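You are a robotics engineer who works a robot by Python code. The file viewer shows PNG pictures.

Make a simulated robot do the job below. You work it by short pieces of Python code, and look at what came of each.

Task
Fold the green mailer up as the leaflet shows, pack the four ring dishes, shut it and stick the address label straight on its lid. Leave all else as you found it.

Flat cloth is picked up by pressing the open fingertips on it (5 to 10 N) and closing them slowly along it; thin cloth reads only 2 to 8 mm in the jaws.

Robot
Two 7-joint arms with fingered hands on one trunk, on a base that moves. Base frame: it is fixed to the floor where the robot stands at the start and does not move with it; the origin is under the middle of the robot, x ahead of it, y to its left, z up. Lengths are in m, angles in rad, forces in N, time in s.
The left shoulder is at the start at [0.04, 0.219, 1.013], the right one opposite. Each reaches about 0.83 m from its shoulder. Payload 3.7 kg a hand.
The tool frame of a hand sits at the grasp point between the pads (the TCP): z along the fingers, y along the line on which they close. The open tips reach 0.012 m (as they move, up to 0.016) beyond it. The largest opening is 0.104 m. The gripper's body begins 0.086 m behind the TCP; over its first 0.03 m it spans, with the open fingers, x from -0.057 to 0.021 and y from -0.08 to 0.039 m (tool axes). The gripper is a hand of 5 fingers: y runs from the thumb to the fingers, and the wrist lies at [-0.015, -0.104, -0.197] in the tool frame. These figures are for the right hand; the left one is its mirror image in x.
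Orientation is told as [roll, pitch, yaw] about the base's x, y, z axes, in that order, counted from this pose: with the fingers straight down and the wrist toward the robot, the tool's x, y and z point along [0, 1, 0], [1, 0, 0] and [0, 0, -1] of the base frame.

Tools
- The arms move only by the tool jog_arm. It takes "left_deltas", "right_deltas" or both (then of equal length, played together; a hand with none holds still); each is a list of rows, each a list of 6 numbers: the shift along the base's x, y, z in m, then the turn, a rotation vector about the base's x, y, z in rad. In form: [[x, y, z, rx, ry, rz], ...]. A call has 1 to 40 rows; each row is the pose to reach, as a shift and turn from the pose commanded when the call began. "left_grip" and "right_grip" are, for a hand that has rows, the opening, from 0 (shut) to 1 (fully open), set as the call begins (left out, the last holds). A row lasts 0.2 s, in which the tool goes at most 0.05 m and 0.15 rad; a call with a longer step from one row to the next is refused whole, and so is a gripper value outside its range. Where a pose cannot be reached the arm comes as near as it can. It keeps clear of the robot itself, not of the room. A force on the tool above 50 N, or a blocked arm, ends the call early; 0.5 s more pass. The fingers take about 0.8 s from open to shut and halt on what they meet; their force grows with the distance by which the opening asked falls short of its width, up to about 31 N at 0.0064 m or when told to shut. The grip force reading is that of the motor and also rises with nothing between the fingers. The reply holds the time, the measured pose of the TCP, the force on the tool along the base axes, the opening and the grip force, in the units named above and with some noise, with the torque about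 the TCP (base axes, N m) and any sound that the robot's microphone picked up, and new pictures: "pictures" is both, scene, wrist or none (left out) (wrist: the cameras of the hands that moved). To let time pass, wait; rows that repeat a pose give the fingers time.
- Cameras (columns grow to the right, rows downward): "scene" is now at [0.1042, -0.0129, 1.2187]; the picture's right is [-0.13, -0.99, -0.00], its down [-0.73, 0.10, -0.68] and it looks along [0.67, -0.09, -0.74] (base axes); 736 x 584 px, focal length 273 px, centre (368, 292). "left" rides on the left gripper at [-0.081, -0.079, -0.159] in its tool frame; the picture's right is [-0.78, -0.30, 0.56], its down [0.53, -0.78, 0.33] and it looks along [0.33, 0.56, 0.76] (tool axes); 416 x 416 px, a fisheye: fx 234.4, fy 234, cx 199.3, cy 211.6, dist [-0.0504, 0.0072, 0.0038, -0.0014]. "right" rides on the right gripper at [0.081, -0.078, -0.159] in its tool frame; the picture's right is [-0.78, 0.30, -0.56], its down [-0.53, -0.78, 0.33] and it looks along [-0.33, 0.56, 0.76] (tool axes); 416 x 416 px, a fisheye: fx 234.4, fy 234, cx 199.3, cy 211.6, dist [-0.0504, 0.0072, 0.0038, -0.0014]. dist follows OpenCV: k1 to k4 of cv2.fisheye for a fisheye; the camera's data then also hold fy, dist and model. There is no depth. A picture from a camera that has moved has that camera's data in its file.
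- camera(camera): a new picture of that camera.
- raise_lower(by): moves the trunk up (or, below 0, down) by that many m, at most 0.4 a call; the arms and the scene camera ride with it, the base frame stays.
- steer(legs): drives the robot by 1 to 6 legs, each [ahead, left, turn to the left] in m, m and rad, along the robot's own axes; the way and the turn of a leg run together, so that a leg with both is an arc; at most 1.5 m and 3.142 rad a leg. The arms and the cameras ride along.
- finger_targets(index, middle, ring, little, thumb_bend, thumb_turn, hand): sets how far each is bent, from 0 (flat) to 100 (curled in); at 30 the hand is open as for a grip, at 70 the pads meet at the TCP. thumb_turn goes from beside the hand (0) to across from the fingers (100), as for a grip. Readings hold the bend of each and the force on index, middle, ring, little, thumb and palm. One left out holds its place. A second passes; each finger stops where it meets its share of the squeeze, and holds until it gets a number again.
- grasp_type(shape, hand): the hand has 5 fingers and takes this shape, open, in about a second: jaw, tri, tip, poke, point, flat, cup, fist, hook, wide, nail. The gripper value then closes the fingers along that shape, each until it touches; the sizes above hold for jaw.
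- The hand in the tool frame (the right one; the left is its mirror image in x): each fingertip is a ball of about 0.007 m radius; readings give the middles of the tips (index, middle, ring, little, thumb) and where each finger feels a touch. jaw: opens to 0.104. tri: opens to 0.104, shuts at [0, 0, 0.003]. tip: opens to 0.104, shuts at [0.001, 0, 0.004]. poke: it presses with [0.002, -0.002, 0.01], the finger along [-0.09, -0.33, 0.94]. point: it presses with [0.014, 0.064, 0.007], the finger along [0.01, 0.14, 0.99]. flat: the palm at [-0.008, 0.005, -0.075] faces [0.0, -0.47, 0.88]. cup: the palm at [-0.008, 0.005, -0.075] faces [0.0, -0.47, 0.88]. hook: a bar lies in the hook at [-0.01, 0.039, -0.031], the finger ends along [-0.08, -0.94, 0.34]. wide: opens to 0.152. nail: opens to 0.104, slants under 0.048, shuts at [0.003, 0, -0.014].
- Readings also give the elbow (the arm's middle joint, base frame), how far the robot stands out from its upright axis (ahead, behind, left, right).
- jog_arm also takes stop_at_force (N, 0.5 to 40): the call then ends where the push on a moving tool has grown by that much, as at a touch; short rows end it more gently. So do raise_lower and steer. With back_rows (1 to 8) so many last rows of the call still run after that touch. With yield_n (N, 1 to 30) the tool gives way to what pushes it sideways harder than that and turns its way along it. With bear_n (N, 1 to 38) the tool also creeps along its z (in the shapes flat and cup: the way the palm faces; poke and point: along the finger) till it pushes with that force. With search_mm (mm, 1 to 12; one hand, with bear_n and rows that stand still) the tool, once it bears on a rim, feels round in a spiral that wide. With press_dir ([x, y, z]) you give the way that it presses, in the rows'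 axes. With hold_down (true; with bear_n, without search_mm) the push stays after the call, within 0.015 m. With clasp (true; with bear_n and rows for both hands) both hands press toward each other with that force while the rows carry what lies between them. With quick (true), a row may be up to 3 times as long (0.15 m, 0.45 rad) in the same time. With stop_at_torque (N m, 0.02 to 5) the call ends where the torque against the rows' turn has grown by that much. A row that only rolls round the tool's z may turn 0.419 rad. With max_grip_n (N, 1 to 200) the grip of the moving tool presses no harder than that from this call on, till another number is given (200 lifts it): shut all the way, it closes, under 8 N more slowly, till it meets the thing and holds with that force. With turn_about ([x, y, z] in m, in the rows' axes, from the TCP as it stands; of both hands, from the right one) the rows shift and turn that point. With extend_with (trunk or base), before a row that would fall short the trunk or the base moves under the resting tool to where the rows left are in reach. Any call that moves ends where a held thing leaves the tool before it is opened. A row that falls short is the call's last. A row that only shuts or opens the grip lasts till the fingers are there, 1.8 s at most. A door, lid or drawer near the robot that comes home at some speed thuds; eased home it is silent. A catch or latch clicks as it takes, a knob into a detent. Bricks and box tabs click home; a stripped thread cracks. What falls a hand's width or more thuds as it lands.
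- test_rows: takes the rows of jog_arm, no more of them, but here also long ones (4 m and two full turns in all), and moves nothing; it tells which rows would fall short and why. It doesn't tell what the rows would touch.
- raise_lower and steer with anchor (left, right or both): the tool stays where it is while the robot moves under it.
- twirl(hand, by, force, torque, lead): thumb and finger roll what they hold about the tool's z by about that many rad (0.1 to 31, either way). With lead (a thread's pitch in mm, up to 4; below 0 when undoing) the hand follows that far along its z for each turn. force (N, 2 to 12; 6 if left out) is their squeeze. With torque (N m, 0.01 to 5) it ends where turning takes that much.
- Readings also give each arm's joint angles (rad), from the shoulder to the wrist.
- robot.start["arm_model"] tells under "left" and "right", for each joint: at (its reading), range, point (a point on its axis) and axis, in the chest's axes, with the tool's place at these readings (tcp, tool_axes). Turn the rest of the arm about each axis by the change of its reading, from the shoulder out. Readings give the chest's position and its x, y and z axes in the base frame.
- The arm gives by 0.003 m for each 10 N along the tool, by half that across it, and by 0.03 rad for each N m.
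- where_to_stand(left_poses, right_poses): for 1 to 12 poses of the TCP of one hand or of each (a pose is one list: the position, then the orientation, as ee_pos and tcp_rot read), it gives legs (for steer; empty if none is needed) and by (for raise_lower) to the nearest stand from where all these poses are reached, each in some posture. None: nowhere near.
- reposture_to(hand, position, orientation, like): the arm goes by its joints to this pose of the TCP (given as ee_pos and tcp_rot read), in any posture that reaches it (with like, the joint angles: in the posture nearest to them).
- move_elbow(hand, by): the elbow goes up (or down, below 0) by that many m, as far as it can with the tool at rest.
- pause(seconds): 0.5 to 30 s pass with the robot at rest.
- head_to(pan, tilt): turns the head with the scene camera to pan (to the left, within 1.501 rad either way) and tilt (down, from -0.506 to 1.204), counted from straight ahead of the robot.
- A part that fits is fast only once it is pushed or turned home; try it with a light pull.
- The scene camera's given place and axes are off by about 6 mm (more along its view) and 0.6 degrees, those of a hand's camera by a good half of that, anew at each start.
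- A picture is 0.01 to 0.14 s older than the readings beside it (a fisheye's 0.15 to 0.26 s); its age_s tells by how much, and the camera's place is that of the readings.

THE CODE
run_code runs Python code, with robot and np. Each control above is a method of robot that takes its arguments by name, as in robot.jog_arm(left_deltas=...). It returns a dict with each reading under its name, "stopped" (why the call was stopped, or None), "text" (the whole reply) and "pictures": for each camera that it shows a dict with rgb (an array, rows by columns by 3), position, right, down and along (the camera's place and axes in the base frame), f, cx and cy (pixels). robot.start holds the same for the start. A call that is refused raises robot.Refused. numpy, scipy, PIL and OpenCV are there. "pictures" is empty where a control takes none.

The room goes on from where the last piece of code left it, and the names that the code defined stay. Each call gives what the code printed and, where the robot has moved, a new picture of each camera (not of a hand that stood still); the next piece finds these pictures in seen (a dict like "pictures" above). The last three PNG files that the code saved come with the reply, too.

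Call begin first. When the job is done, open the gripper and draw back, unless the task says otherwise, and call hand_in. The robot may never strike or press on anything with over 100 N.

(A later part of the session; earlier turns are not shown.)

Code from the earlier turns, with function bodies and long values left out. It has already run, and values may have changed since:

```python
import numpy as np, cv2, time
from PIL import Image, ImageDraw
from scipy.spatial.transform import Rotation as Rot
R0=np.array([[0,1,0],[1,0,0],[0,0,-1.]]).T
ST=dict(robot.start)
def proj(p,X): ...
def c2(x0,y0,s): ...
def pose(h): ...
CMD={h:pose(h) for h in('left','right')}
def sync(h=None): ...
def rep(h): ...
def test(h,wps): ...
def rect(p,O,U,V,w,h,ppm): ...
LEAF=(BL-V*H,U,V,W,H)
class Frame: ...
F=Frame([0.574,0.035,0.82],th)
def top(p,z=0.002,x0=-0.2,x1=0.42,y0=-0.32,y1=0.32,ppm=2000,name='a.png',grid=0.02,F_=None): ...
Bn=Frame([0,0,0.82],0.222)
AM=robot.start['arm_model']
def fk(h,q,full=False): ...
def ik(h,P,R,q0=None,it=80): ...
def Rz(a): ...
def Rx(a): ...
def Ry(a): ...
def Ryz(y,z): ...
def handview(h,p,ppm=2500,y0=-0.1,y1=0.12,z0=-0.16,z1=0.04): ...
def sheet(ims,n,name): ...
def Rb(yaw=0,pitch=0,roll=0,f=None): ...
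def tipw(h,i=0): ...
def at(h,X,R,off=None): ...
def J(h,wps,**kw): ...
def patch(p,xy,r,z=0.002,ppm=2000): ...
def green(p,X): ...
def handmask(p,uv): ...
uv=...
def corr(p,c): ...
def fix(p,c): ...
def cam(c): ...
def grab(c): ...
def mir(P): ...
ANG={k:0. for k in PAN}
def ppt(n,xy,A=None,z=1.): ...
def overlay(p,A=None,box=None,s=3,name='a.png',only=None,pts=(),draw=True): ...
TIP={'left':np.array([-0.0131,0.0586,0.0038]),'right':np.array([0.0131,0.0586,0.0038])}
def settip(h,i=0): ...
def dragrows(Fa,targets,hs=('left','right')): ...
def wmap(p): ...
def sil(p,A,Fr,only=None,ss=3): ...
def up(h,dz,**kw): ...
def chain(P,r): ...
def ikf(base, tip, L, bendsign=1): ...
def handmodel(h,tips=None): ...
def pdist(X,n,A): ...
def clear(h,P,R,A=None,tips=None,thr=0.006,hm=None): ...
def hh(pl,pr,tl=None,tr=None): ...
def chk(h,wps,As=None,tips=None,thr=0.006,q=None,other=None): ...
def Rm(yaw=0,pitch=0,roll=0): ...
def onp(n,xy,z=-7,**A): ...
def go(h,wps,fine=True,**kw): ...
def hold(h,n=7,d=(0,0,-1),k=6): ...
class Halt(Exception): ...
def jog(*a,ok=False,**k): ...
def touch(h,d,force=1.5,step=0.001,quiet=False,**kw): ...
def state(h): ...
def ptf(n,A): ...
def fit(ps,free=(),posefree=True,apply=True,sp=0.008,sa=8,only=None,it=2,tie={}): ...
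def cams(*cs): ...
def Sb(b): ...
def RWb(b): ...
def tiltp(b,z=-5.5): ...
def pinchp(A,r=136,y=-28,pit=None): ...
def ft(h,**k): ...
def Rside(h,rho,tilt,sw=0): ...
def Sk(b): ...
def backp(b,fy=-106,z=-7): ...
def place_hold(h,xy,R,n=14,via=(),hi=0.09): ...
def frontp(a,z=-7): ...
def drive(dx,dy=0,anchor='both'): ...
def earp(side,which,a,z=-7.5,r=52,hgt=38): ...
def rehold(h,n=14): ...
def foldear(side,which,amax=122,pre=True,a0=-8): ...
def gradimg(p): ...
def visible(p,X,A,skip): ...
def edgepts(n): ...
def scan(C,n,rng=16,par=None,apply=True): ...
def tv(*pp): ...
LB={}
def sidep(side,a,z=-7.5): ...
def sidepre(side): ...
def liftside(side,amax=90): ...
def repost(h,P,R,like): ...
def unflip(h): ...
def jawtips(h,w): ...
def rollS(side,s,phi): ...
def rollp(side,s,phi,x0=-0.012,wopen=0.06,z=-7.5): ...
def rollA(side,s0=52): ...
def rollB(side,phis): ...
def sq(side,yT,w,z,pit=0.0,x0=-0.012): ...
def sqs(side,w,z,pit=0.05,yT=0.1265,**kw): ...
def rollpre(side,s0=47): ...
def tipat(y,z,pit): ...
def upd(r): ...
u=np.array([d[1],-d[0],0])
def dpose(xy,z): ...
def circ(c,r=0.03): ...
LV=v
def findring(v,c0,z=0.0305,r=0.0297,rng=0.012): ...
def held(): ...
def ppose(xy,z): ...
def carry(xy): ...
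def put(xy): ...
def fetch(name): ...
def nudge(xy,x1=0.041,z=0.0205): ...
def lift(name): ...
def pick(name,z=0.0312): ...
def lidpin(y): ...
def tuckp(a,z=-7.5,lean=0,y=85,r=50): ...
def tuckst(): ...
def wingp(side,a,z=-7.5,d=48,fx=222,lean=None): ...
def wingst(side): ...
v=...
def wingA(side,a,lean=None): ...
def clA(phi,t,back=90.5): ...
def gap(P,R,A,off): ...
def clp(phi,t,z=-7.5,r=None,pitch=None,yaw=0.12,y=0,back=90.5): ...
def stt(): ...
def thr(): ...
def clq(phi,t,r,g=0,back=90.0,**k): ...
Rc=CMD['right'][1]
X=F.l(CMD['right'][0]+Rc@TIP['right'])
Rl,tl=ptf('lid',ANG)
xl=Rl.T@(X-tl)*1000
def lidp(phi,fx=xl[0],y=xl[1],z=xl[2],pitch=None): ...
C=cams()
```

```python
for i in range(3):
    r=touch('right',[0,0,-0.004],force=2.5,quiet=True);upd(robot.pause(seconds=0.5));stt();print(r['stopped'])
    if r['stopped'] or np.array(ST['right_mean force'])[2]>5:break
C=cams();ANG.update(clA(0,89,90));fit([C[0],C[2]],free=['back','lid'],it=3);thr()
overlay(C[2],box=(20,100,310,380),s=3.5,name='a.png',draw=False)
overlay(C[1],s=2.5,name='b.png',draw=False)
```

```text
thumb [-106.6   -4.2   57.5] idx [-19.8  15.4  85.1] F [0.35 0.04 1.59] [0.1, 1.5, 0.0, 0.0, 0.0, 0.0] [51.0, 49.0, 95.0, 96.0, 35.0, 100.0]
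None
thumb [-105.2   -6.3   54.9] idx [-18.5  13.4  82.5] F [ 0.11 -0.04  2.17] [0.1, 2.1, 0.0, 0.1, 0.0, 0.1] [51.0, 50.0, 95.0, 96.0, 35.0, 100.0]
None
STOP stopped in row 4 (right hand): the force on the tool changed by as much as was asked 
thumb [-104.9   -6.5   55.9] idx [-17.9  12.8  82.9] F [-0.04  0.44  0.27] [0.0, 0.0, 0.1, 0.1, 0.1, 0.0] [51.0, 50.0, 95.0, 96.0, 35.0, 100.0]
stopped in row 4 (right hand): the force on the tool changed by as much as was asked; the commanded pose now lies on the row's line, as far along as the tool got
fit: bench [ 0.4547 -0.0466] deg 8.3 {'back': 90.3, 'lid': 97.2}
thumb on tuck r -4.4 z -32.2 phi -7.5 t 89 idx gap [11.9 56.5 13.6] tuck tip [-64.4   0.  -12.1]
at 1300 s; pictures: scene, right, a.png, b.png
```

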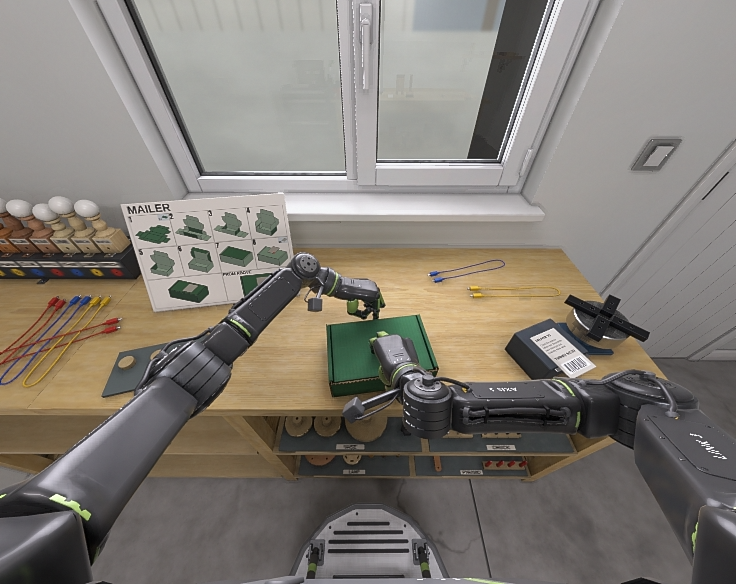

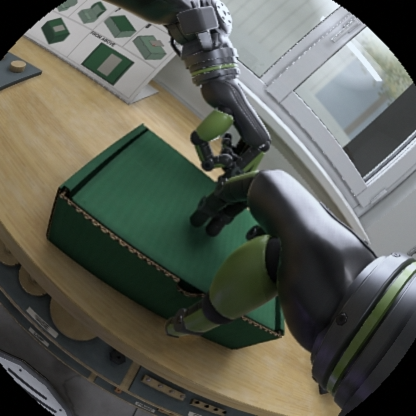

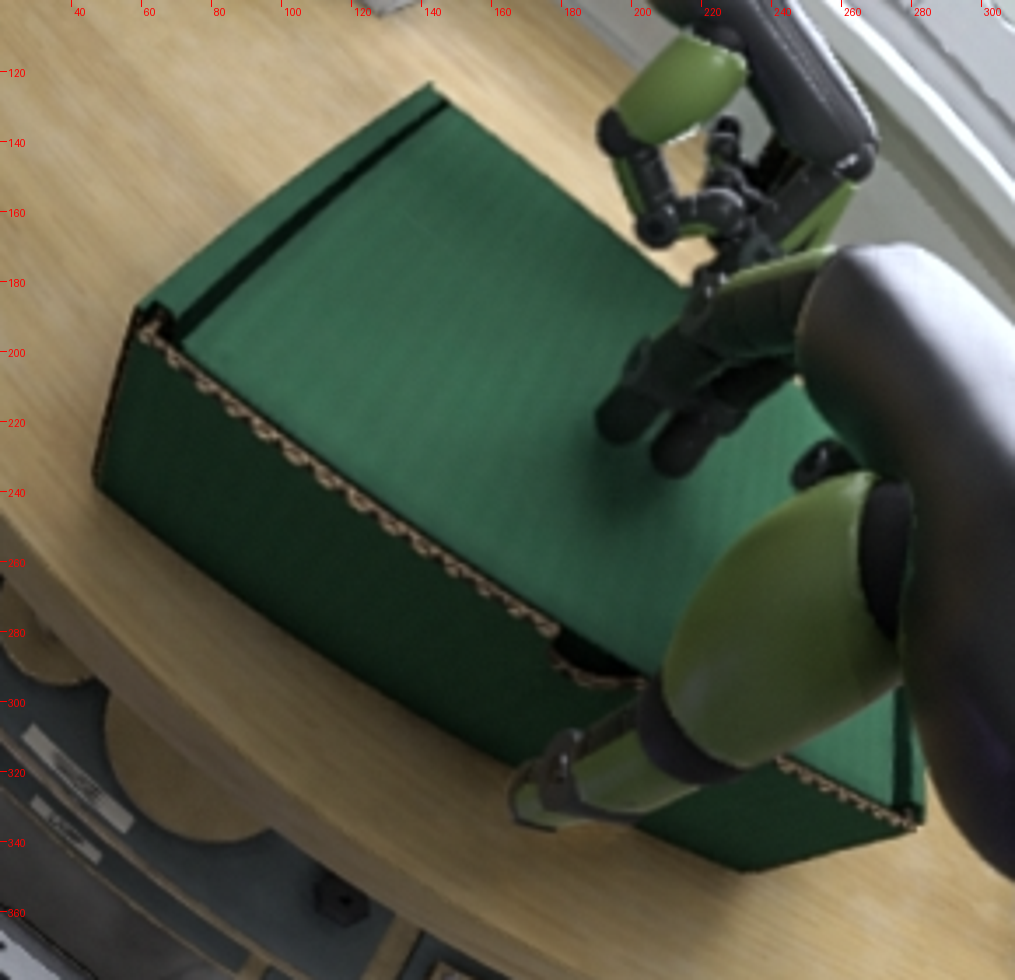

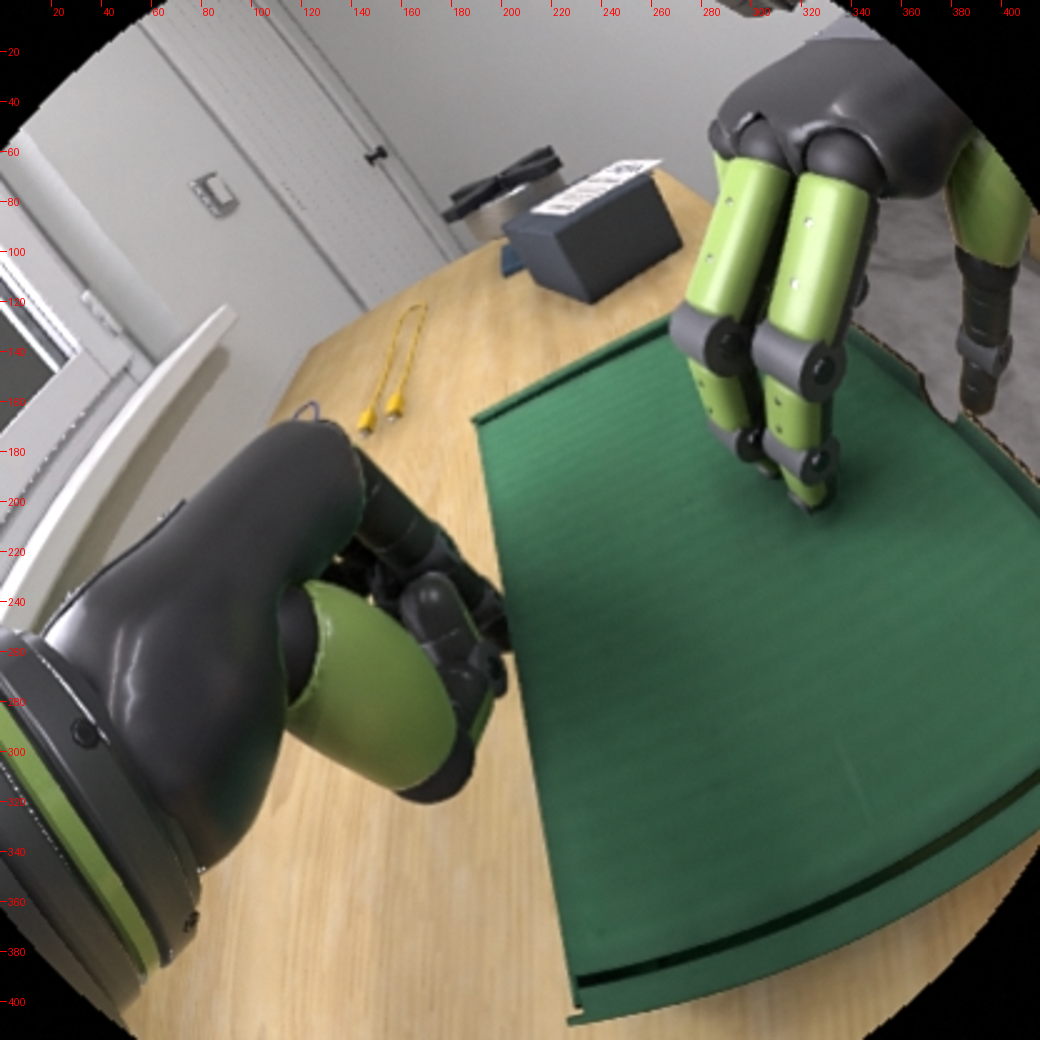

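```python
ANG.update(clA(-0.5,90,90));ANG['front']=89
sync()
up('right',0.01,step=0.003);stt()
P,R=CMD['right'];go('right',[(P+[0,0,0.05],R),(P+F.R@[-0.02,-0.06,0.09],R)],fine=False,step=0.02)
P,R=CMD['left'];go('left',[(P+F.R@[0.015,0,0.005],R),(P+F.R@[0.015,0.03,0.05],R),(P+F.R@[-0.06,0.2,0.09],Rm(-1.2,-0.3))],fine=False,step=0.02)
upd(robot.pause(seconds=3))
C=cams();fit(C,free=[],it=3)
overlay(C[0],box=(300,290,470,420),s=6,name='a.png',only=['lid','front','stripL','stripR'])
overlay(C[1],s=2.5,name='b.png',draw=False);overlay(C[2],s=2.5,name='c.png',draw=False)
```

```text
thumb [-105.4   -5.2   66.1] idx [-18.6  14.7  93.2] F [ 0.19 -0.61  0.1 ] [0.0, 0.1, 0.0, 0.1, 0.1, 0.1] [51.0, 50.0, 95.0, 96.0, 35.0, 100.0]
fit: bench [ 0.4536 -0.0482] deg 8.3 {}
at 1310 s; pictures: scene, right, left, a.png, b.png, c.png
```

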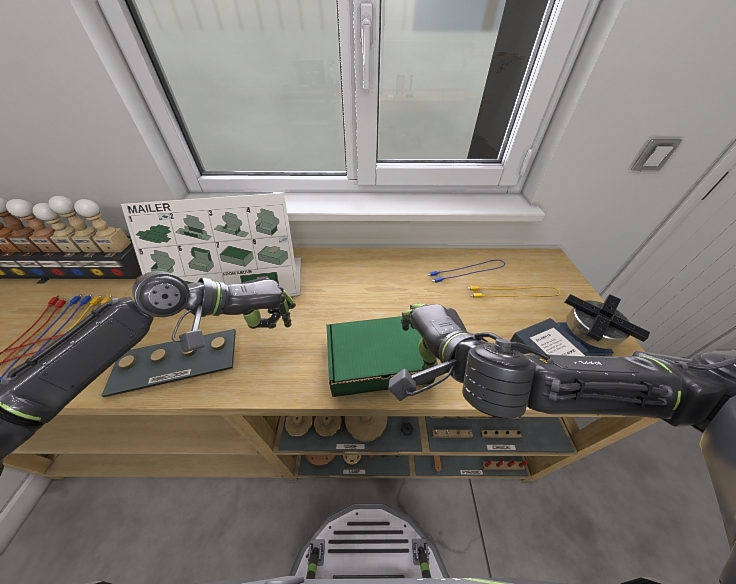

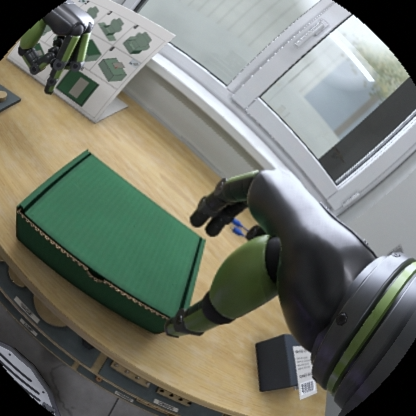

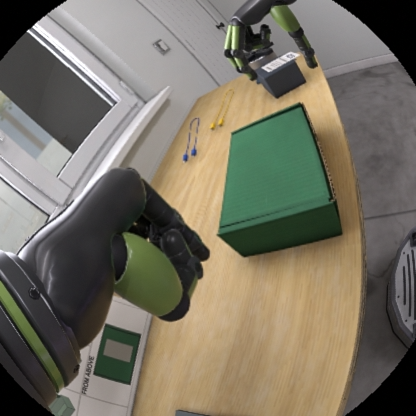

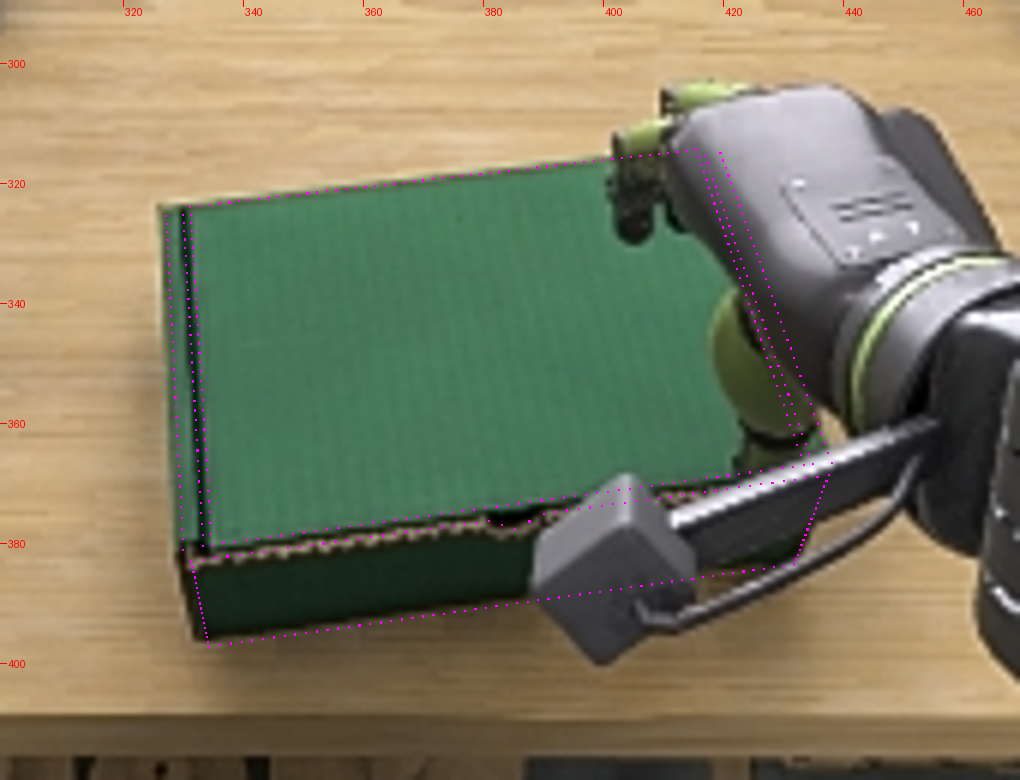

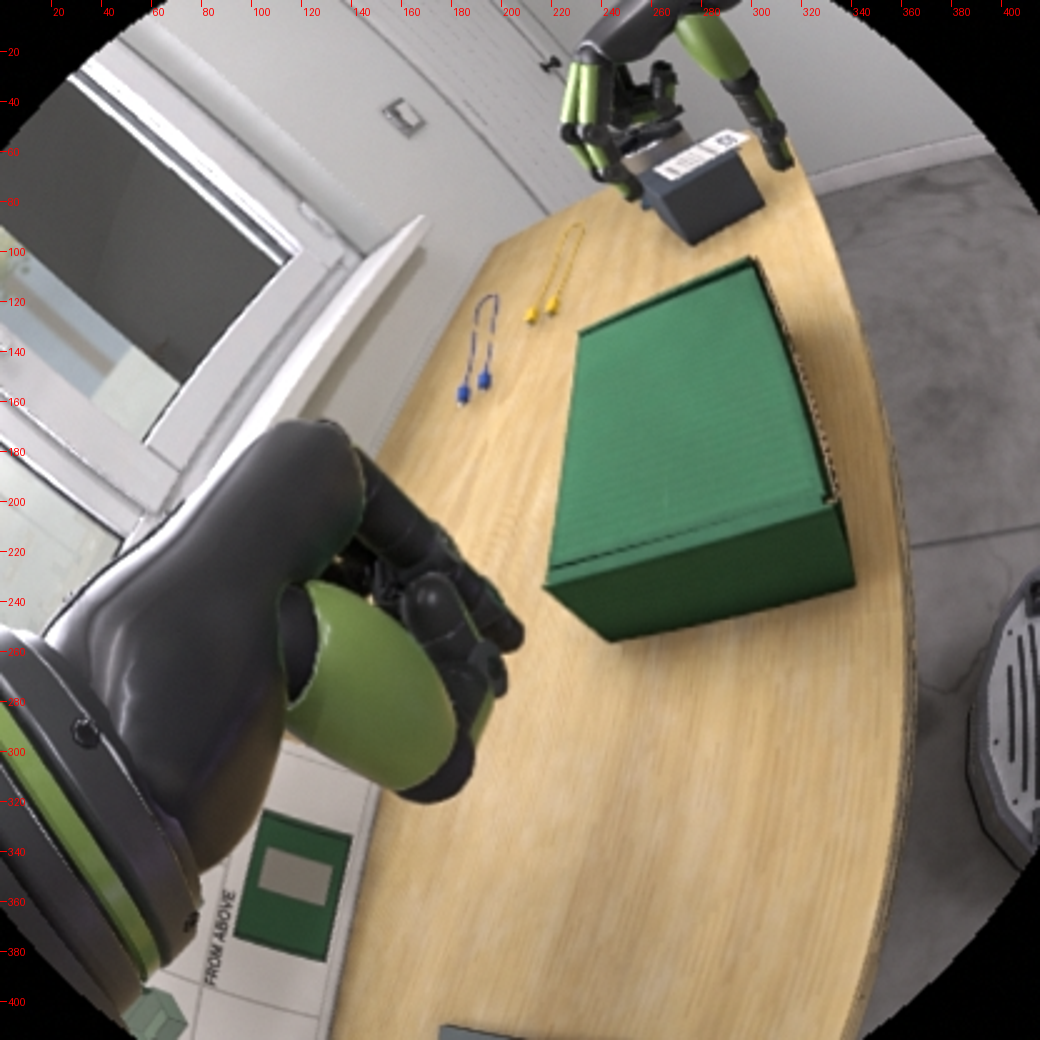

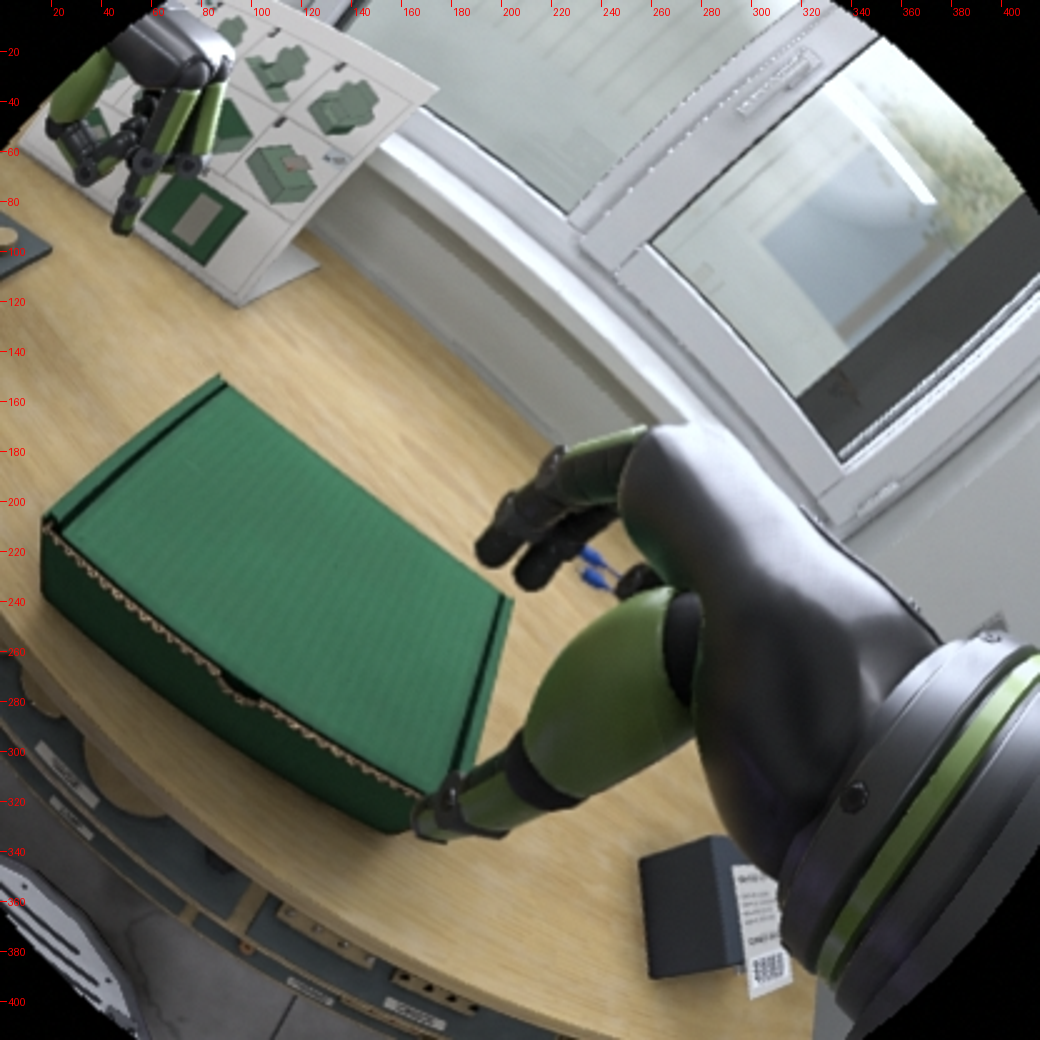

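```python
upd(robot.grasp_type(shape='tip',hand='right'));upd(robot.pause(seconds=0.5));sync()
# dispenser frame: x along the label's long axis (away from me), origin at label centre on bench level
Lc=np.mean([LB[k] for k in('lBL','lBR','lFL','lFR')],0)
D=Frame([Lc[0],Lc[1],0.819],Bn.th+np.radians(23.4))
print({k:np.round(D.l(v)*1000,1) for k,v in LB.items()})
O,U,V,w_,h_=LEAF
ims=[]
for p in (LV,C[1]):
    im=rect(p,O+U*0.26+V*0.19,U,V,0.165,0.11,6000);ims.append(im)
Image.fromarray(np.vstack(ims)).save('a.png')
print(Bn.l(pose('right')[0]),Bn.l(D.O))
```

```text
{'lBL': array([57.2, 38.2, 76.9]), 'lBR': array([ 57. , -38.5,  77.3]), 'lFL': array([-56.9,  38. ,  76.5]), 'lFR': array([-57.3, -37.8,  76.7]), 'tBL': array([83.3, 58.3, 74.2]), 'tFL': array([-23.6,  58. ,  75.4]), 'tFR': array([-23. , -53.7,  78.8]), 'tBR': array([ 83.2, -58.6,  74.8]), 'bBL': array([83.3, 57.3,  2. ]), 'bFL': array([-23.2,  58.2,   3.2]), 'chuck': array([  5.4, -77.6,  88.9])}
[ 0.3947 -0.111   0.1783] [ 0.4361 -0.4645  0.    ]
at 1312 s; pictures: scene, right, a.png
```

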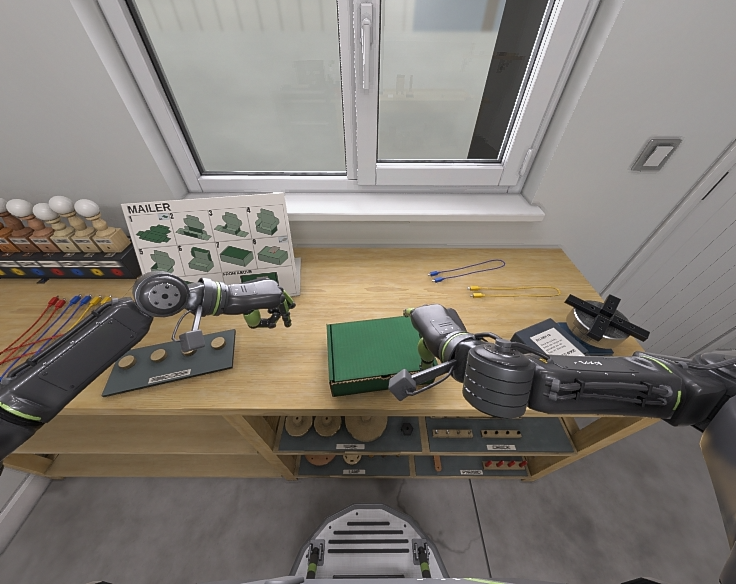

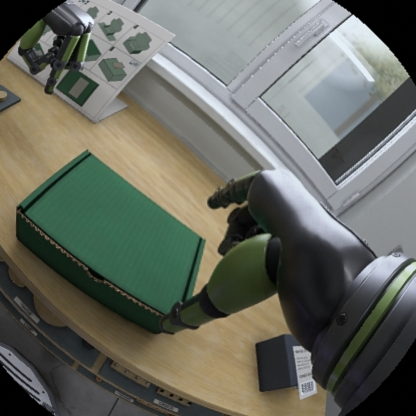

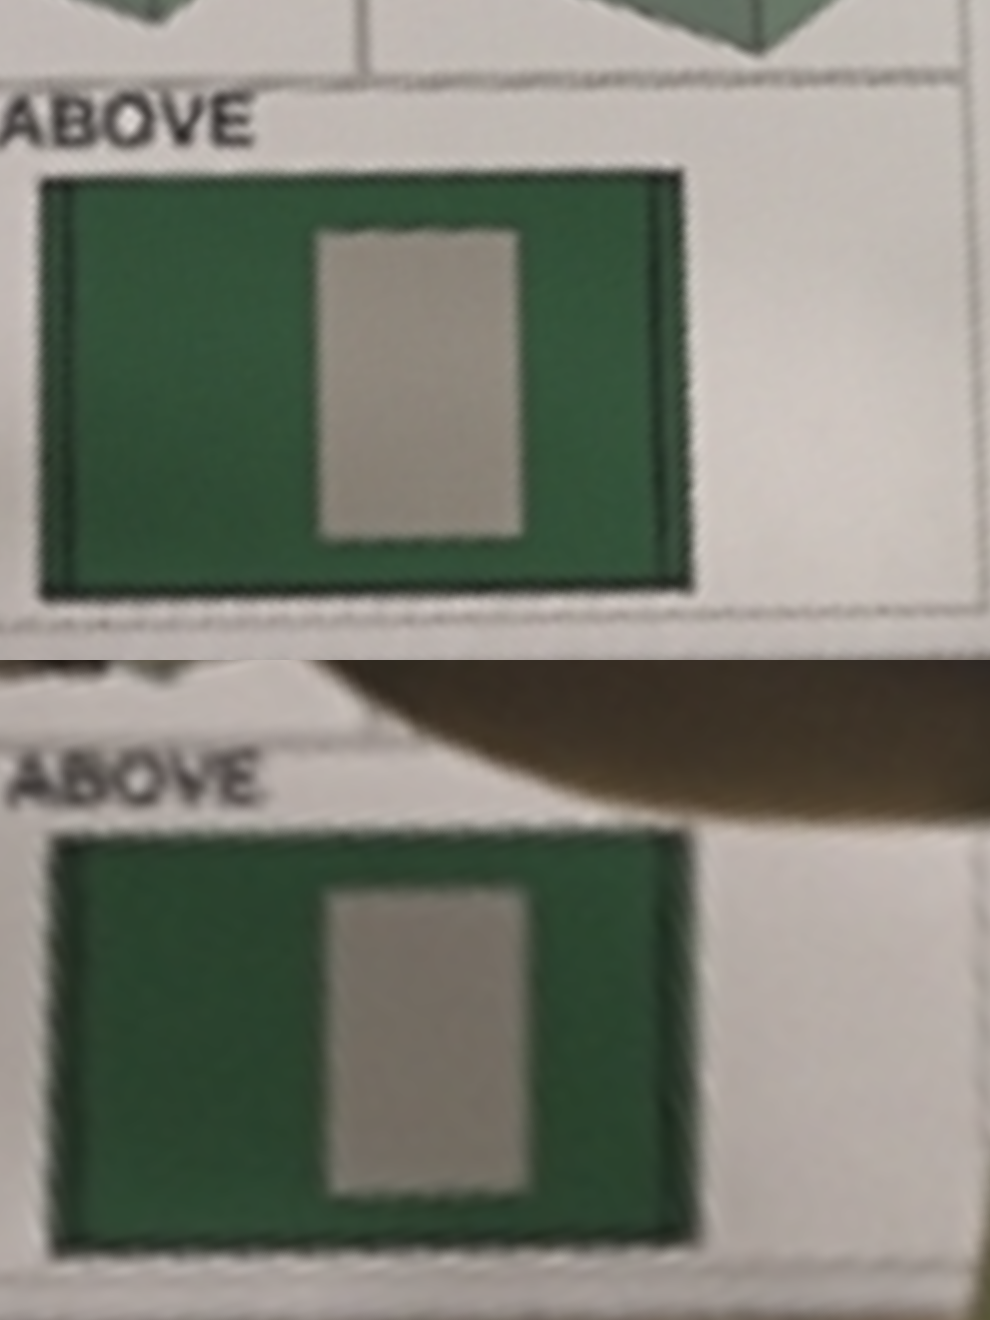

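```python
def Rl_(f,dn,yaw=0,roll=0):
    # tool z along +x of frame f, pitched nose-down by dn degrees; fingers above, thumb below
    return f.R@Rz(np.radians(yaw))@Ry(np.radians(dn))@Rx(np.radians(roll))@Ry(-np.pi/2)@R0
print(np.round(D.R.T@Rl_(D,0),2))
def eul(R): return list(map(float,Rot.from_matrix(R@R0.T).as_euler('xyz')))
print(eul(pose('right')[1]),ST['right_tcp_rot'])
def pz(P,R): return list(map(float,P))+eul(R)
G=(D.w([-0.045,0,0.077]),Rl_(D,10));G0=(D.w([-0.11,0,0.085]),Rl_(D,10));G1=(D.w([-0.045,0,0.16]),Rl_(D,10))
L1=(F.w([-0.04,-0.02,0.115]),Rl_(F,25));L2=(F.w([-0.1,-0.02,0.13]),Rl_(F,25))
for ps in([G,G0,G1],[L1,L2],[G,G0,G1,L1,L2]):
    print(robot.where_to_stand(right_poses=[pz(*p) for p in ps])['text'][:400])
for p in (G,G0,G1,L1,L2):
    q,e=ik('right',*p,None);print(np.round(q,2),round(e,3))
print([j['range'] for j in robot.start['arm_model']['right']['joints']] if 'joints' in robot.start['arm_model']['right'] else robot.start['arm_model']['right'])
print(ST['trunk travel left (down, up)'],[ (k,ST[k]) for k in ST if 'chest' in k])
```

```text
[[-0.  0.  1.]
 [ 1. -0. -0.]
 [ 0.  1. -0.]]
[0.0020000000000000295, -0.32400000000000007, 0.45799999999999996] [0.002, -0.324, 0.458]
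legs: []
by: -0.1
legs: []
by: 0.0
legs: []
by: -0.1
[ 1.04  1.1  -2.54  1.36 -1.52 -1.93  2.97] 0.072
[ 0.93  1.23 -2.5   1.4  -1.65 -1.98  2.97] 0.073
[ 1.24  1.33 -2.54  1.59 -1.69 -1.75  2.97] 0.064
[ 0.61  0.59 -1.7   1.95 -1.26 -1.47  1.84] 0.0
[ 0.56  0.63 -1.8   2.1  -1.36 -1.59  1.75] 0.0
{'at': [1.72439, 1.23988, -0.68487, 2.01306, -1.53589, 2.01202, -2.43072], 'range': [[-1.15192, 2.96706], [-0.40143, 2.56563], [-2.56563, 2.56563], [0.03491, 2.51327], [-2.86234, 2.86234], [-2.00713, 2.00713], [-3.00197, 3.00197]], 'point': [[0.0388, -0.1489, 0.0009], [0.0388, -0.2175, 0.001], [0.0693, -0.3075, 0.0059], [0.15, -0.5133, 0.0345], [0.1869, -0.4732, 0.1133], [0.2445, -0.3554, 0.2632], [0.2776, -0.3555, 0.2193]], 'axis': [[0.0, -1.0, 0.0016], [0.1542, -0.0016, -0.988], [0.321, -0.9457, 0.0517], [-0.8213, -0.2508, 0.5125], [0.2889, 0.5917, 0.7526], [-0.5204, 0.7569, -0.3953], [0.6033, -0.0018, -0.7975]], 'slides': [False, False, False, False, False, False, False], 'tcp': [0.3493, -0.3408, 0.0661], 'tool_axes': [[0.0, 1.0, -0.0022], [1.0, 0.0, 0.0019], [0.0019, -0.0022, -1.0]]}
[-0.474, -0.003] [('chest position', [-0.007, -0.0264, 1.2351]), ('chest axes', [[0.9741, 0.226, -0.002], [-0.226, 0.9741, -0.0005], [0.0018, 0.001, 1.0]])]
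at 1314 s; pictures: scene
```

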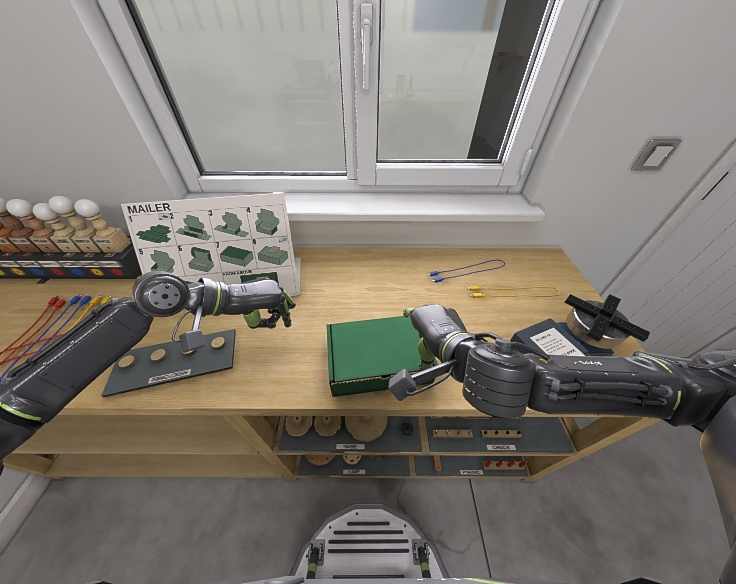

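```python
def marg(h,q):
    rg=np.array(AM[h]['range']);return np.minimum(q-rg[:,0],rg[:,1]-q).min()
LP=at('left',F.w([0.04,-0.02,0.083]),Rm(-1.2,-0.2))
res=[]
seeds=[np.array([0.3,0.4,-0.5,1.6,-1.0,-0.8,1.0]),np.array([0.3,0.4,-0.5,1.6,1.5,0.8,-1.5]),np.array([0.3,0.4,0.3,1.6,-1.5,-0.5,1.5])]
for dx in (0,-0.08,-0.16):
  for dy in (0,-0.1,-0.2):
    for dz in (-0.15,-0.25,-0.35):
        sh=Bn.R@np.array([dx,dy,dz])
        for si,q in enumerate(seeds):
            qs=[];m=9
            for P,R in (G0,G,G1,L2,L1):
                q,e=ik('right',P-sh,R,q,it=50);qs.append(q);m=min(m,marg('right',q) if e<0.002 else -e)
            ql,el=ik('left',LP[0]-sh,LP[1],None,it=50)
            res.append((round(m,2),dx,dy,dz,si,np.round(qs[1],1),np.round(qs[-1],1),round(el,3),np.round(ql,1)))
for r_ in sorted(res,key=lambda r:-r[0])[:22]:print(r_)
```

```text
(np.float64(0.47), -0.16, -0.1, -0.15, 0, array([ 0.2,  0.3,  0.4,  1.4, -0.9,  0.9,  1.4]), array([ 0.5,  0.1, -0.9,  1.7, -1. , -0.8,  1.2]), np.float64(0.0), array([ 1.3,  0.2, -0.8,  0.8,  1.4, -1.2, -0.7]))
(np.float64(0.45), -0.16, -0.1, -0.25, 0, array([ 0.2,  0.6,  0.3,  1.6, -0.7,  0.5,  1.5]), array([ 0.9,  0.2, -1.1,  1.8, -0.6, -1.2,  1.2]), np.float64(0.0), array([ 1.5,  0.2, -0.8,  0.7,  1.4, -1.3, -0.7]))
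(np.float64(0.45), -0.16, -0.1, -0.25, 2, array([ 0.2,  0.5,  0.3,  1.6, -0.9,  0.6,  1.6]), array([ 0.9,  0.2, -1.1,  1.8, -0.6, -1.2,  1.2]), np.float64(0.0), array([ 1.5,  0.2, -0.8,  0.7,  1.4, -1.3, -0.7]))
(np.float64(0.45), -0.16, -0.1, -0.35, 0, array([ 0.3,  0.9,  0.1,  1.8, -0.4,  0.3,  1.5]), array([ 1.3,  0.2, -1.1,  1.9, -0.3, -1.3,  1.2]), np.float64(0.0), array([ 1.8,  0.1, -0.8,  0.3,  1.5, -1.4, -0.8]))
(np.float64(0.45), -0.16, -0.1, -0.35, 2, array([ 0.3,  0.9,  0.1,  1.8, -0.5,  0.3,  1.6]), array([ 1.3,  0.2, -1.2,  1.9, -0.3, -1.3,  1.2]), np.float64(0.0), array([ 1.8,  0.1, -0.8,  0.3,  1.5, -1.4, -0.8]))
(np.float64(0.38), -0.16, 0, -0.15, 0, array([ 0.3,  0.5,  0.5,  1.1, -0.8,  1.1,  1.4]), array([ 0.5,  0.4, -0.8,  1.9, -0.8, -0.8,  1.2]), np.float64(0.0), array([ 1.3,  0. , -0.9,  0.7,  1.3, -1.1, -0.7]))
(np.float64(0.38), -0.16, 0, -0.15, 1, array([ 0.4,  1.1, -0.7,  1.1,  0.6,  1. ,  0.6]), array([ 0.5,  0.3, -0.8,  1.9,  2.3,  0.8, -1.9]), np.float64(0.0), array([ 1.3,  0. , -0.9,  0.7,  1.3, -1.1, -0.7]))
(np.float64(0.35), -0.08, -0.1, -0.15, 0, array([-0. ,  0.3,  0.5,  1.7, -0.8,  0.9,  1.4]), array([ 0.3,  0. , -0.9,  2. , -1.1, -0.9,  1. ]), np.float64(0.0), array([ 1.1,  0.4, -0.8,  1.4,  1.3, -1.2, -0.4]))
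(np.float64(0.35), -0.08, -0.1, -0.15, 1, array([-0.1,  1.2, -0.4,  1.7,  0.9,  0.9,  0.2]), array([ 0.4,  0.1, -1. ,  2. ,  2.1,  1. , -2. ]), np.float64(0.0), array([ 1.1,  0.4, -0.8,  1.4,  1.3, -1.2, -0.4]))
(np.float64(0.31), -0.16, -0.2, -0.35, 2, array([ 0.4,  0.9, -0.2,  2. , -0.4, -0. ,  1.4]), array([ 1.3, -0.1, -1.2,  1.6, -0.4, -1.3,  1.2]), np.float64(0.0), array([ 1.8,  0.2, -0.8,  0.1,  1.5, -1.5, -1. ]))
(np.float64(0.3), -0.16, -0.2, -0.25, 2, array([ 0.2,  0.5,  0.1,  1.9, -0.9,  0.3,  1.6]), array([ 1. , -0.1, -1.1,  1.5, -0.7, -1.2,  1.2]), np.float64(0.0), array([ 1.5,  0.4, -0.8,  0.7,  1.5, -1.4, -0.8]))
(np.float64(0.3), -0.16, -0.2, -0.35, 0, array([ 0.4,  0.9, -0.2,  2. , -0.4, -0. ,  1.4]), array([ 1.3, -0.1, -1.2,  1.6, -0.4, -1.3,  1.2]), np.float64(0.0), array([ 1.8,  0.2, -0.8,  0.1,  1.5, -1.5, -1. ]))
(np.float64(0.29), -0.16, -0.2, -0.25, 0, array([ 0.2,  0.5,  0.1,  1.9, -0.8,  0.3,  1.5]), array([ 1. , -0.1, -1.1,  1.5, -0.7, -1.2,  1.2]), np.float64(0.0), array([ 1.5,  0.4, -0.8,  0.7,  1.5, -1.4, -0.8]))
(np.float64(0.26), -0.16, 0, -0.25, 0, array([ 0.3,  0.7,  0.3,  1.3, -0.6,  0.8,  1.5]), array([ 0.8,  0.5, -0.9,  2. , -0.5, -1. ,  1.2]), np.float64(0.0), array([ 1.5, -0. , -0.8,  0.6,  1.4, -1.2, -0.6]))
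(np.float64(0.26), -0.16, 0, -0.25, 2, array([ 0.3,  0.6,  0.5,  1.3, -0.9,  0.9,  1.6]), array([ 0.9,  0.5, -1. ,  2. , -0.5, -1.1,  1.2]), np.float64(0.0), array([ 1.5, -0. , -0.8,  0.6,  1.4, -1.2, -0.6]))
(np.float64(0.26), -0.16, 0, -0.35, 0, array([ 0.3,  1. ,  0.2,  1.5, -0.3,  0.6,  1.5]), array([ 1.2,  0.5, -1. ,  2. , -0.2, -1.2,  1.1]), np.float64(0.007), array([ 1.8, -0.2, -0.8,  0.1,  1.4, -1.3, -0.8]))
(np.float64(0.26), -0.16, 0, -0.35, 2, array([ 0.3,  0.9,  0.2,  1.5, -0.5,  0.6,  1.7]), array([ 1.2,  0.5, -1. ,  2. , -0.2, -1.2,  1.2]), np.float64(0.007), array([ 1.8, -0.2, -0.8,  0.1,  1.4, -1.3, -0.8]))
(np.float64(0.25), -0.08, -0.2, -0.25, 1, array([-0.1,  1.2, -0.3,  2.1,  1.4,  0.6, -0.4]), array([ 0.9, -0.1, -1.2,  1.8,  2.3,  1.4, -2.1]), np.float64(0.0), array([ 1.3,  0.6, -0.7,  1.3,  1.5, -1.4, -0.5]))
(np.float64(0.23), -0.08, -0.1, -0.25, 0, array([-0.1,  0.6,  0.5,  1.9, -0.8,  0.5,  1.6]), array([ 0.8,  0.1, -1. ,  2.1, -0.7, -1.3,  1. ]), np.float64(0.0), array([ 1.3,  0.4, -0.8,  1.3,  1.4, -1.3, -0.3]))
(np.float64(0.23), -0.08, -0.1, -0.25, 2, array([-0.1,  0.5,  0.5,  1.9, -0.8,  0.6,  1.7]), array([ 0.7,  0.1, -1. ,  2.1, -0.7, -1.3,  1. ]), np.float64(0.0), array([ 1.3,  0.4, -0.8,  1.3,  1.4, -1.3, -0.3]))
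(np.float64(0.23), -0.08, -0.2, -0.15, 1, array([-0. ,  1. , -0.5,  1.9,  1.1,  0.8, -0.2]), array([ 0.4, -0.2, -1. ,  1.7,  1.9,  1. , -2. ]), np.float64(0.0), array([ 1.1,  0.6, -0.7,  1.3,  1.5, -1.3, -0.6]))
(np.float64(0.23), -0.08, -0.2, -0.25, 0, array([-0.1,  0.5,  0.2,  2.1, -1. ,  0.3,  1.7]), array([ 0.8, -0.1, -1.1,  1.8, -0.8, -1.3,  1. ]), np.float64(0.0), array([ 1.3,  0.6, -0.7,  1.3,  1.5, -1.4, -0.5]))
at 1314 s; pictures: none, as the robot has not moved
```

```python
P,R=CMD['left'];go('left',[(P+[0,0,0.05]+Bn.R@[-0.03,0.04,0],R)],fine=False)
drive(-0.12,-0.08,anchor=None)
r=upd(robot.raise_lower(by=-0.23,anchor='both'));sync();print(r['stopped'],ST['chest position'])
for h in('left','right'):print(h,np.round(Bn.l(pose(h)[0]),3),ST[h+'_joint angles'],np.round(Bn.l(ST[h+'_elbow']),3))
upd(robot.head_to(pan=-0.2,tilt=0.55))
q=None
Pp=(D.w([-0.16,0,0.10]),Rl_(D,10))
for seed in seeds[:1]+[np.array([0.2,0.6,0.3,1.6,-0.7,0.5,1.5])]:
    q=seed
    for p in (Pp,G0,G,G1,L2,L1):
        q,e=ik('right',*p,q);print(np.round(q,2),round(e,3),np.round(Bn.l(fk('right',q,True)[2][3]),2))
```

```text
drive None [-0.133  -0.1077] 0.228
None [-0.1039, -0.1304, 1.0059]
left [0.309 0.111 0.207] [1.271, 0.988, -0.501, 1.82, 1.848, -1.48, -0.206] [0.085 0.373 0.149]
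right [ 0.279 -0.191  0.177] [1.585, 0.661, -0.939, 2.36, 1.049, -1.81, 1.218] [ 0.169 -0.506  0.203]
[-0.27  0.55  0.75  1.88 -0.65  0.76  1.67] 0.0 [-0.15 -0.5  -0.07]
[-0.14  0.55  0.59  1.81 -0.7   0.71  1.61] 0.0 [-0.11 -0.5  -0.08]
[ 0.04  0.54  0.41  1.7  -0.75  0.64  1.55] 0.0 [-0.06 -0.49 -0.08]
[ 0.07  0.74  0.38  1.83 -0.77  0.45  1.77] 0.0 [-0.05 -0.54 -0.04]
[ 0.68  0.21 -1.03  2.22 -0.73 -1.31  0.95] 0.0 [ 0.12 -0.37 -0.05]
[ 0.73  0.2  -1.    2.01 -0.71 -1.15  1.06] 0.0 [ 0.13 -0.37 -0.04]
[-0.32  0.6   0.73  1.88 -0.55  0.72  1.6 ] 0.0 [-0.15 -0.51 -0.06]
[-0.18  0.6   0.56  1.81 -0.59  0.67  1.53] 0.0 [-0.12 -0.51 -0.07]
[ 0.01  0.59  0.37  1.7  -0.64  0.6   1.47] 0.0 [-0.07 -0.5  -0.07]
[ 0.04  0.79  0.35  1.83 -0.64  0.41  1.67] 0.0 [-0.06 -0.55 -0.03]
[ 0.66  0.19 -1.01  2.22 -0.74 -1.29  0.93] 0.0 [ 0.11 -0.37 -0.05]
[ 0.71  0.19 -0.97  2.01 -0.72 -1.14  1.04] 0.0 [ 0.12 -0.36 -0.04]
at 1325 s; pictures: scene, right, left
```

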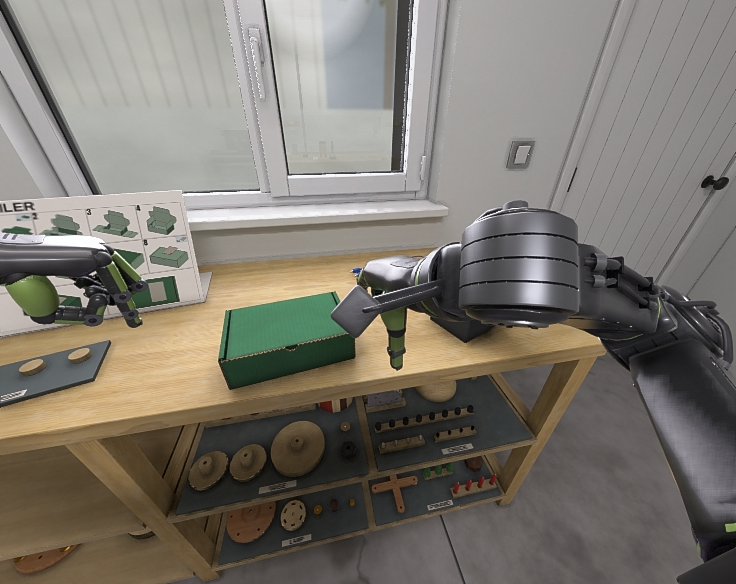

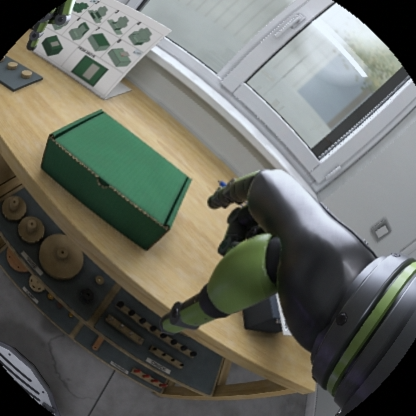

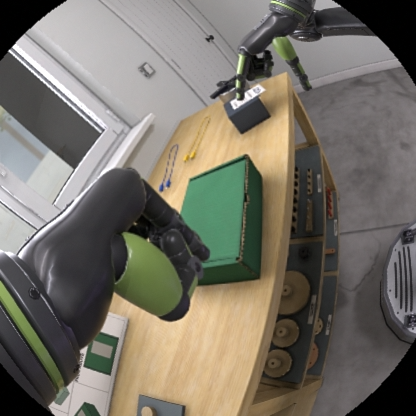

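```python
w=[(Bn.w([0.31,-0.30,0.19]),Rl_(D,45,-8)),(Bn.w([0.31,-0.44,0.15]),Rl_(D,22,-3)),(D.w([-0.12,0,0.09]),Rl_(D,10))]
chk('right',w,thr=0.03)
test('right',w+[G,G1])
go('right',w,step=0.025,astep=0.1)
print(ST['right_joint angles'],np.round(Bn.l(ST['right_elbow']),3),ST['right_fingertips'])
upd(robot.head_to(pan=-0.6,tilt=0.45))
C=cams()
overlay(C[2],s=2.5,name='a.png',draw=False,pts=list(LB.values()))
uv=proj(C[0],D.w([0,0,0.05]));u,v=map(int,uv)
overlay(C[0],box=(u-80,v-60,u+80,v+60),s=6,name='b.png',draw=False,pts=list(LB.values()))
```

```text
0 IKERR 0.018 [ 1.2  1.3 -0.8  2.5  0.7 -1.   1.1] {} 
1 ok [ 1.8  1.9 -2.   2.3 -1.6 -0.4  3. ] {} 
2 IKERR 0.051 [-0.5  1.9 -0.4  2.  -1.5 -1.4  3. ] {'thumb/bench': 28} 
right hand would fall short: row 1, 2, 3, 4, 5 (row 1: joint 4 at its end (1 is at the shoulder); short by 0.049 m and 0.209 rad; another posture of the arm reaches the last pose; with extend_with the robot looks for a place from which the rows are in reach)
right fingertips at the last pose, as now bent (base frame): [[0.501, -0.377, 1.039], [0.458, -0.42, 0.986], [0.461, -0.437, 0.984], [0.463, -0.451, 0.984], [0.484, -0.389, 0.922]]
STOP  ['right hand out of reach, approached as far as the arm can: row 3 (row 3: joint 4 at its end (1 is at the shoulder); short by 0.009 m and 0.035 rad)']
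Traceback (most recent call last):
  File "code139", line 5, in <module>
    go('right',w,step=0.025,astep=0.1)
    ~~^^^^^^^^^^^^^^^^^^^^^^^^^^^^^^^^
  File "code27", line 11, in go
    else: r=J(h,wps,**kw)
            ~^^^^^^^^^^^^
  File "code16", line 15, in J
    return jog(**{'L' if h=='left' else 'R':wps},**({('lg' if h=='left' else 'rg'):g} if g is not None else {}),**kw)
  File "code29", line 8, in jog
    if short or (r['stopped'] and not ok): raise Halt(r['stopped'] or 'short')
                                           ^^^^^^^^^^^^^^^^^^^^^^^^^^^^^^^^^^^
Halt: short
at 1329 s; pictures: scene, right
```

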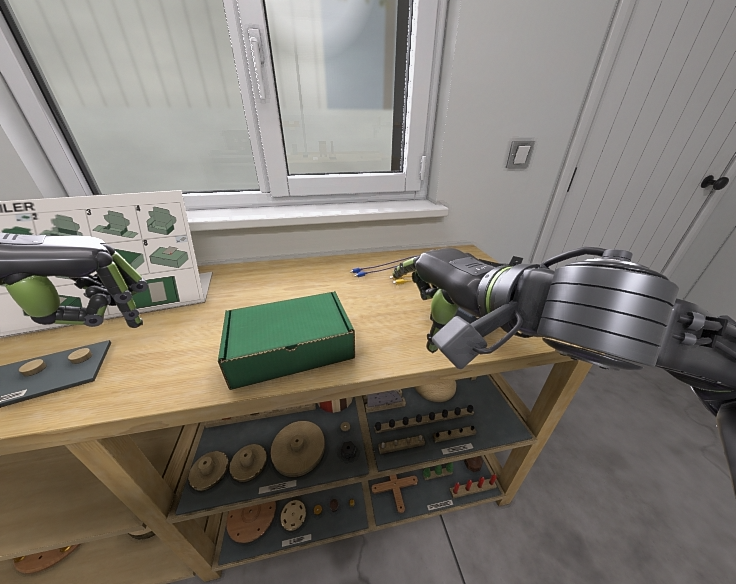

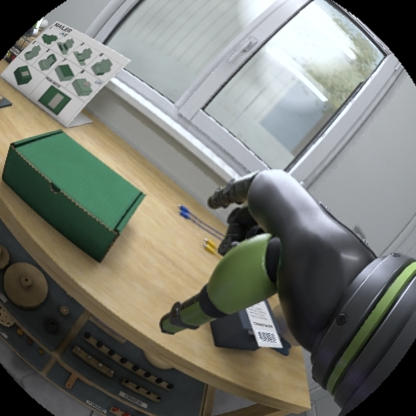

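```python
sync();q0=np.array(ST['right_joint angles']);print(q0,np.round(Bn.l(pose('right')[0]),3))
Pp=(D.w([-0.17,0,0.14]),Rl_(D,10))
q1,e=ik('right',*Pp,np.array([-0.27,0.6,0.6,1.9,-0.6,0.7,1.6]));print(np.round(q1,2),e)
hm=handmodel('right')
for t in np.linspace(0,1,9):
    P,R,pts,_=fk('right',q0+(q1-q0)*t,True);print(np.round(Bn.l(P),3),np.round(Bn.l(pts[3]),2),clear('right',P,R,thr=0.08,hm=hm))
```

```text
[ 1.41   0.981 -0.829  2.508  0.878 -1.524  1.101] [ 0.294 -0.25   0.188]
[-0.36  0.66  0.8   1.95 -0.55  0.66  1.7 ] 0.00012597391730172853
[ 0.294 -0.249  0.189] [ 0.1  -0.58  0.17] {}
[ 0.327 -0.226  0.243] [ 0.1  -0.57  0.13] {}
[ 0.351 -0.241  0.294] [ 0.09 -0.56  0.09] {}
[ 0.367 -0.286  0.327] [ 0.07 -0.56  0.05] {}
[ 0.37  -0.346  0.335] [ 0.04 -0.55  0.01] {}
[ 0.362 -0.405  0.317] [-0.   -0.55 -0.02] {}
[ 0.344 -0.456  0.277] [-0.05 -0.54 -0.04] {}
[ 0.318 -0.496  0.216] [-0.1  -0.54 -0.05] {}
[ 0.28  -0.532  0.14 ] [-0.16 -0.53 -0.04] {}
at 1329 s; pictures: none, as the robot has not moved
```

```python
repost('right',*Pp,q1)
go('right',[(D.w([-0.12,0,0.09]),Rl_(D,10))],step=0.02)
print(ST['right_joint angles'],np.round(Bn.l(ST['right_elbow']),3),ST['right_fingertips'])
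upd(robot.head_to(pan=-0.6,tilt=0.45))
C=cams()
overlay(C[2],s=2.5,name='a.png',draw=False,pts=list(LB.values()))
uv=proj(C[0],D.w([0,0,0.05]));u,v=map(int,uv)
overlay(C[0],box=(u-80,v-60,u+80,v+60),s=6,name='b.png',draw=False,pts=list(LB.values()))
```

```text
Traceback (most recent call last):
  File "code141", line 2, in <module>
    repost('right',*Pp,q1)
    ~~~~~~^^^^^^^^^^^^^^^^
  File "code68", line 4, in repost
    r=upd(robot.reposture_to(hand=h,position=[float(x) for x in P],orientation=[float(x) for x in R2rpy(R)],like=[float(x) for x in like]));sync(h);print('reposture',r['stopped'],ST[h+'_joint angles'])
          ~~~~~~~~~~~~~~~~~~^^^^^^^^^^^^^^^^^^^^^^^^^^^^^^^^^^^^^^^^^^^^^^^^^^^^^^^^^^^^^^^^^^^^^^^^^^^^^^^^^^^^^^^^^^^^^^^^^^^^^^^^^^^^^^
Refused: it found no way there; nothing moved
at 1331 s; pictures: scene
```

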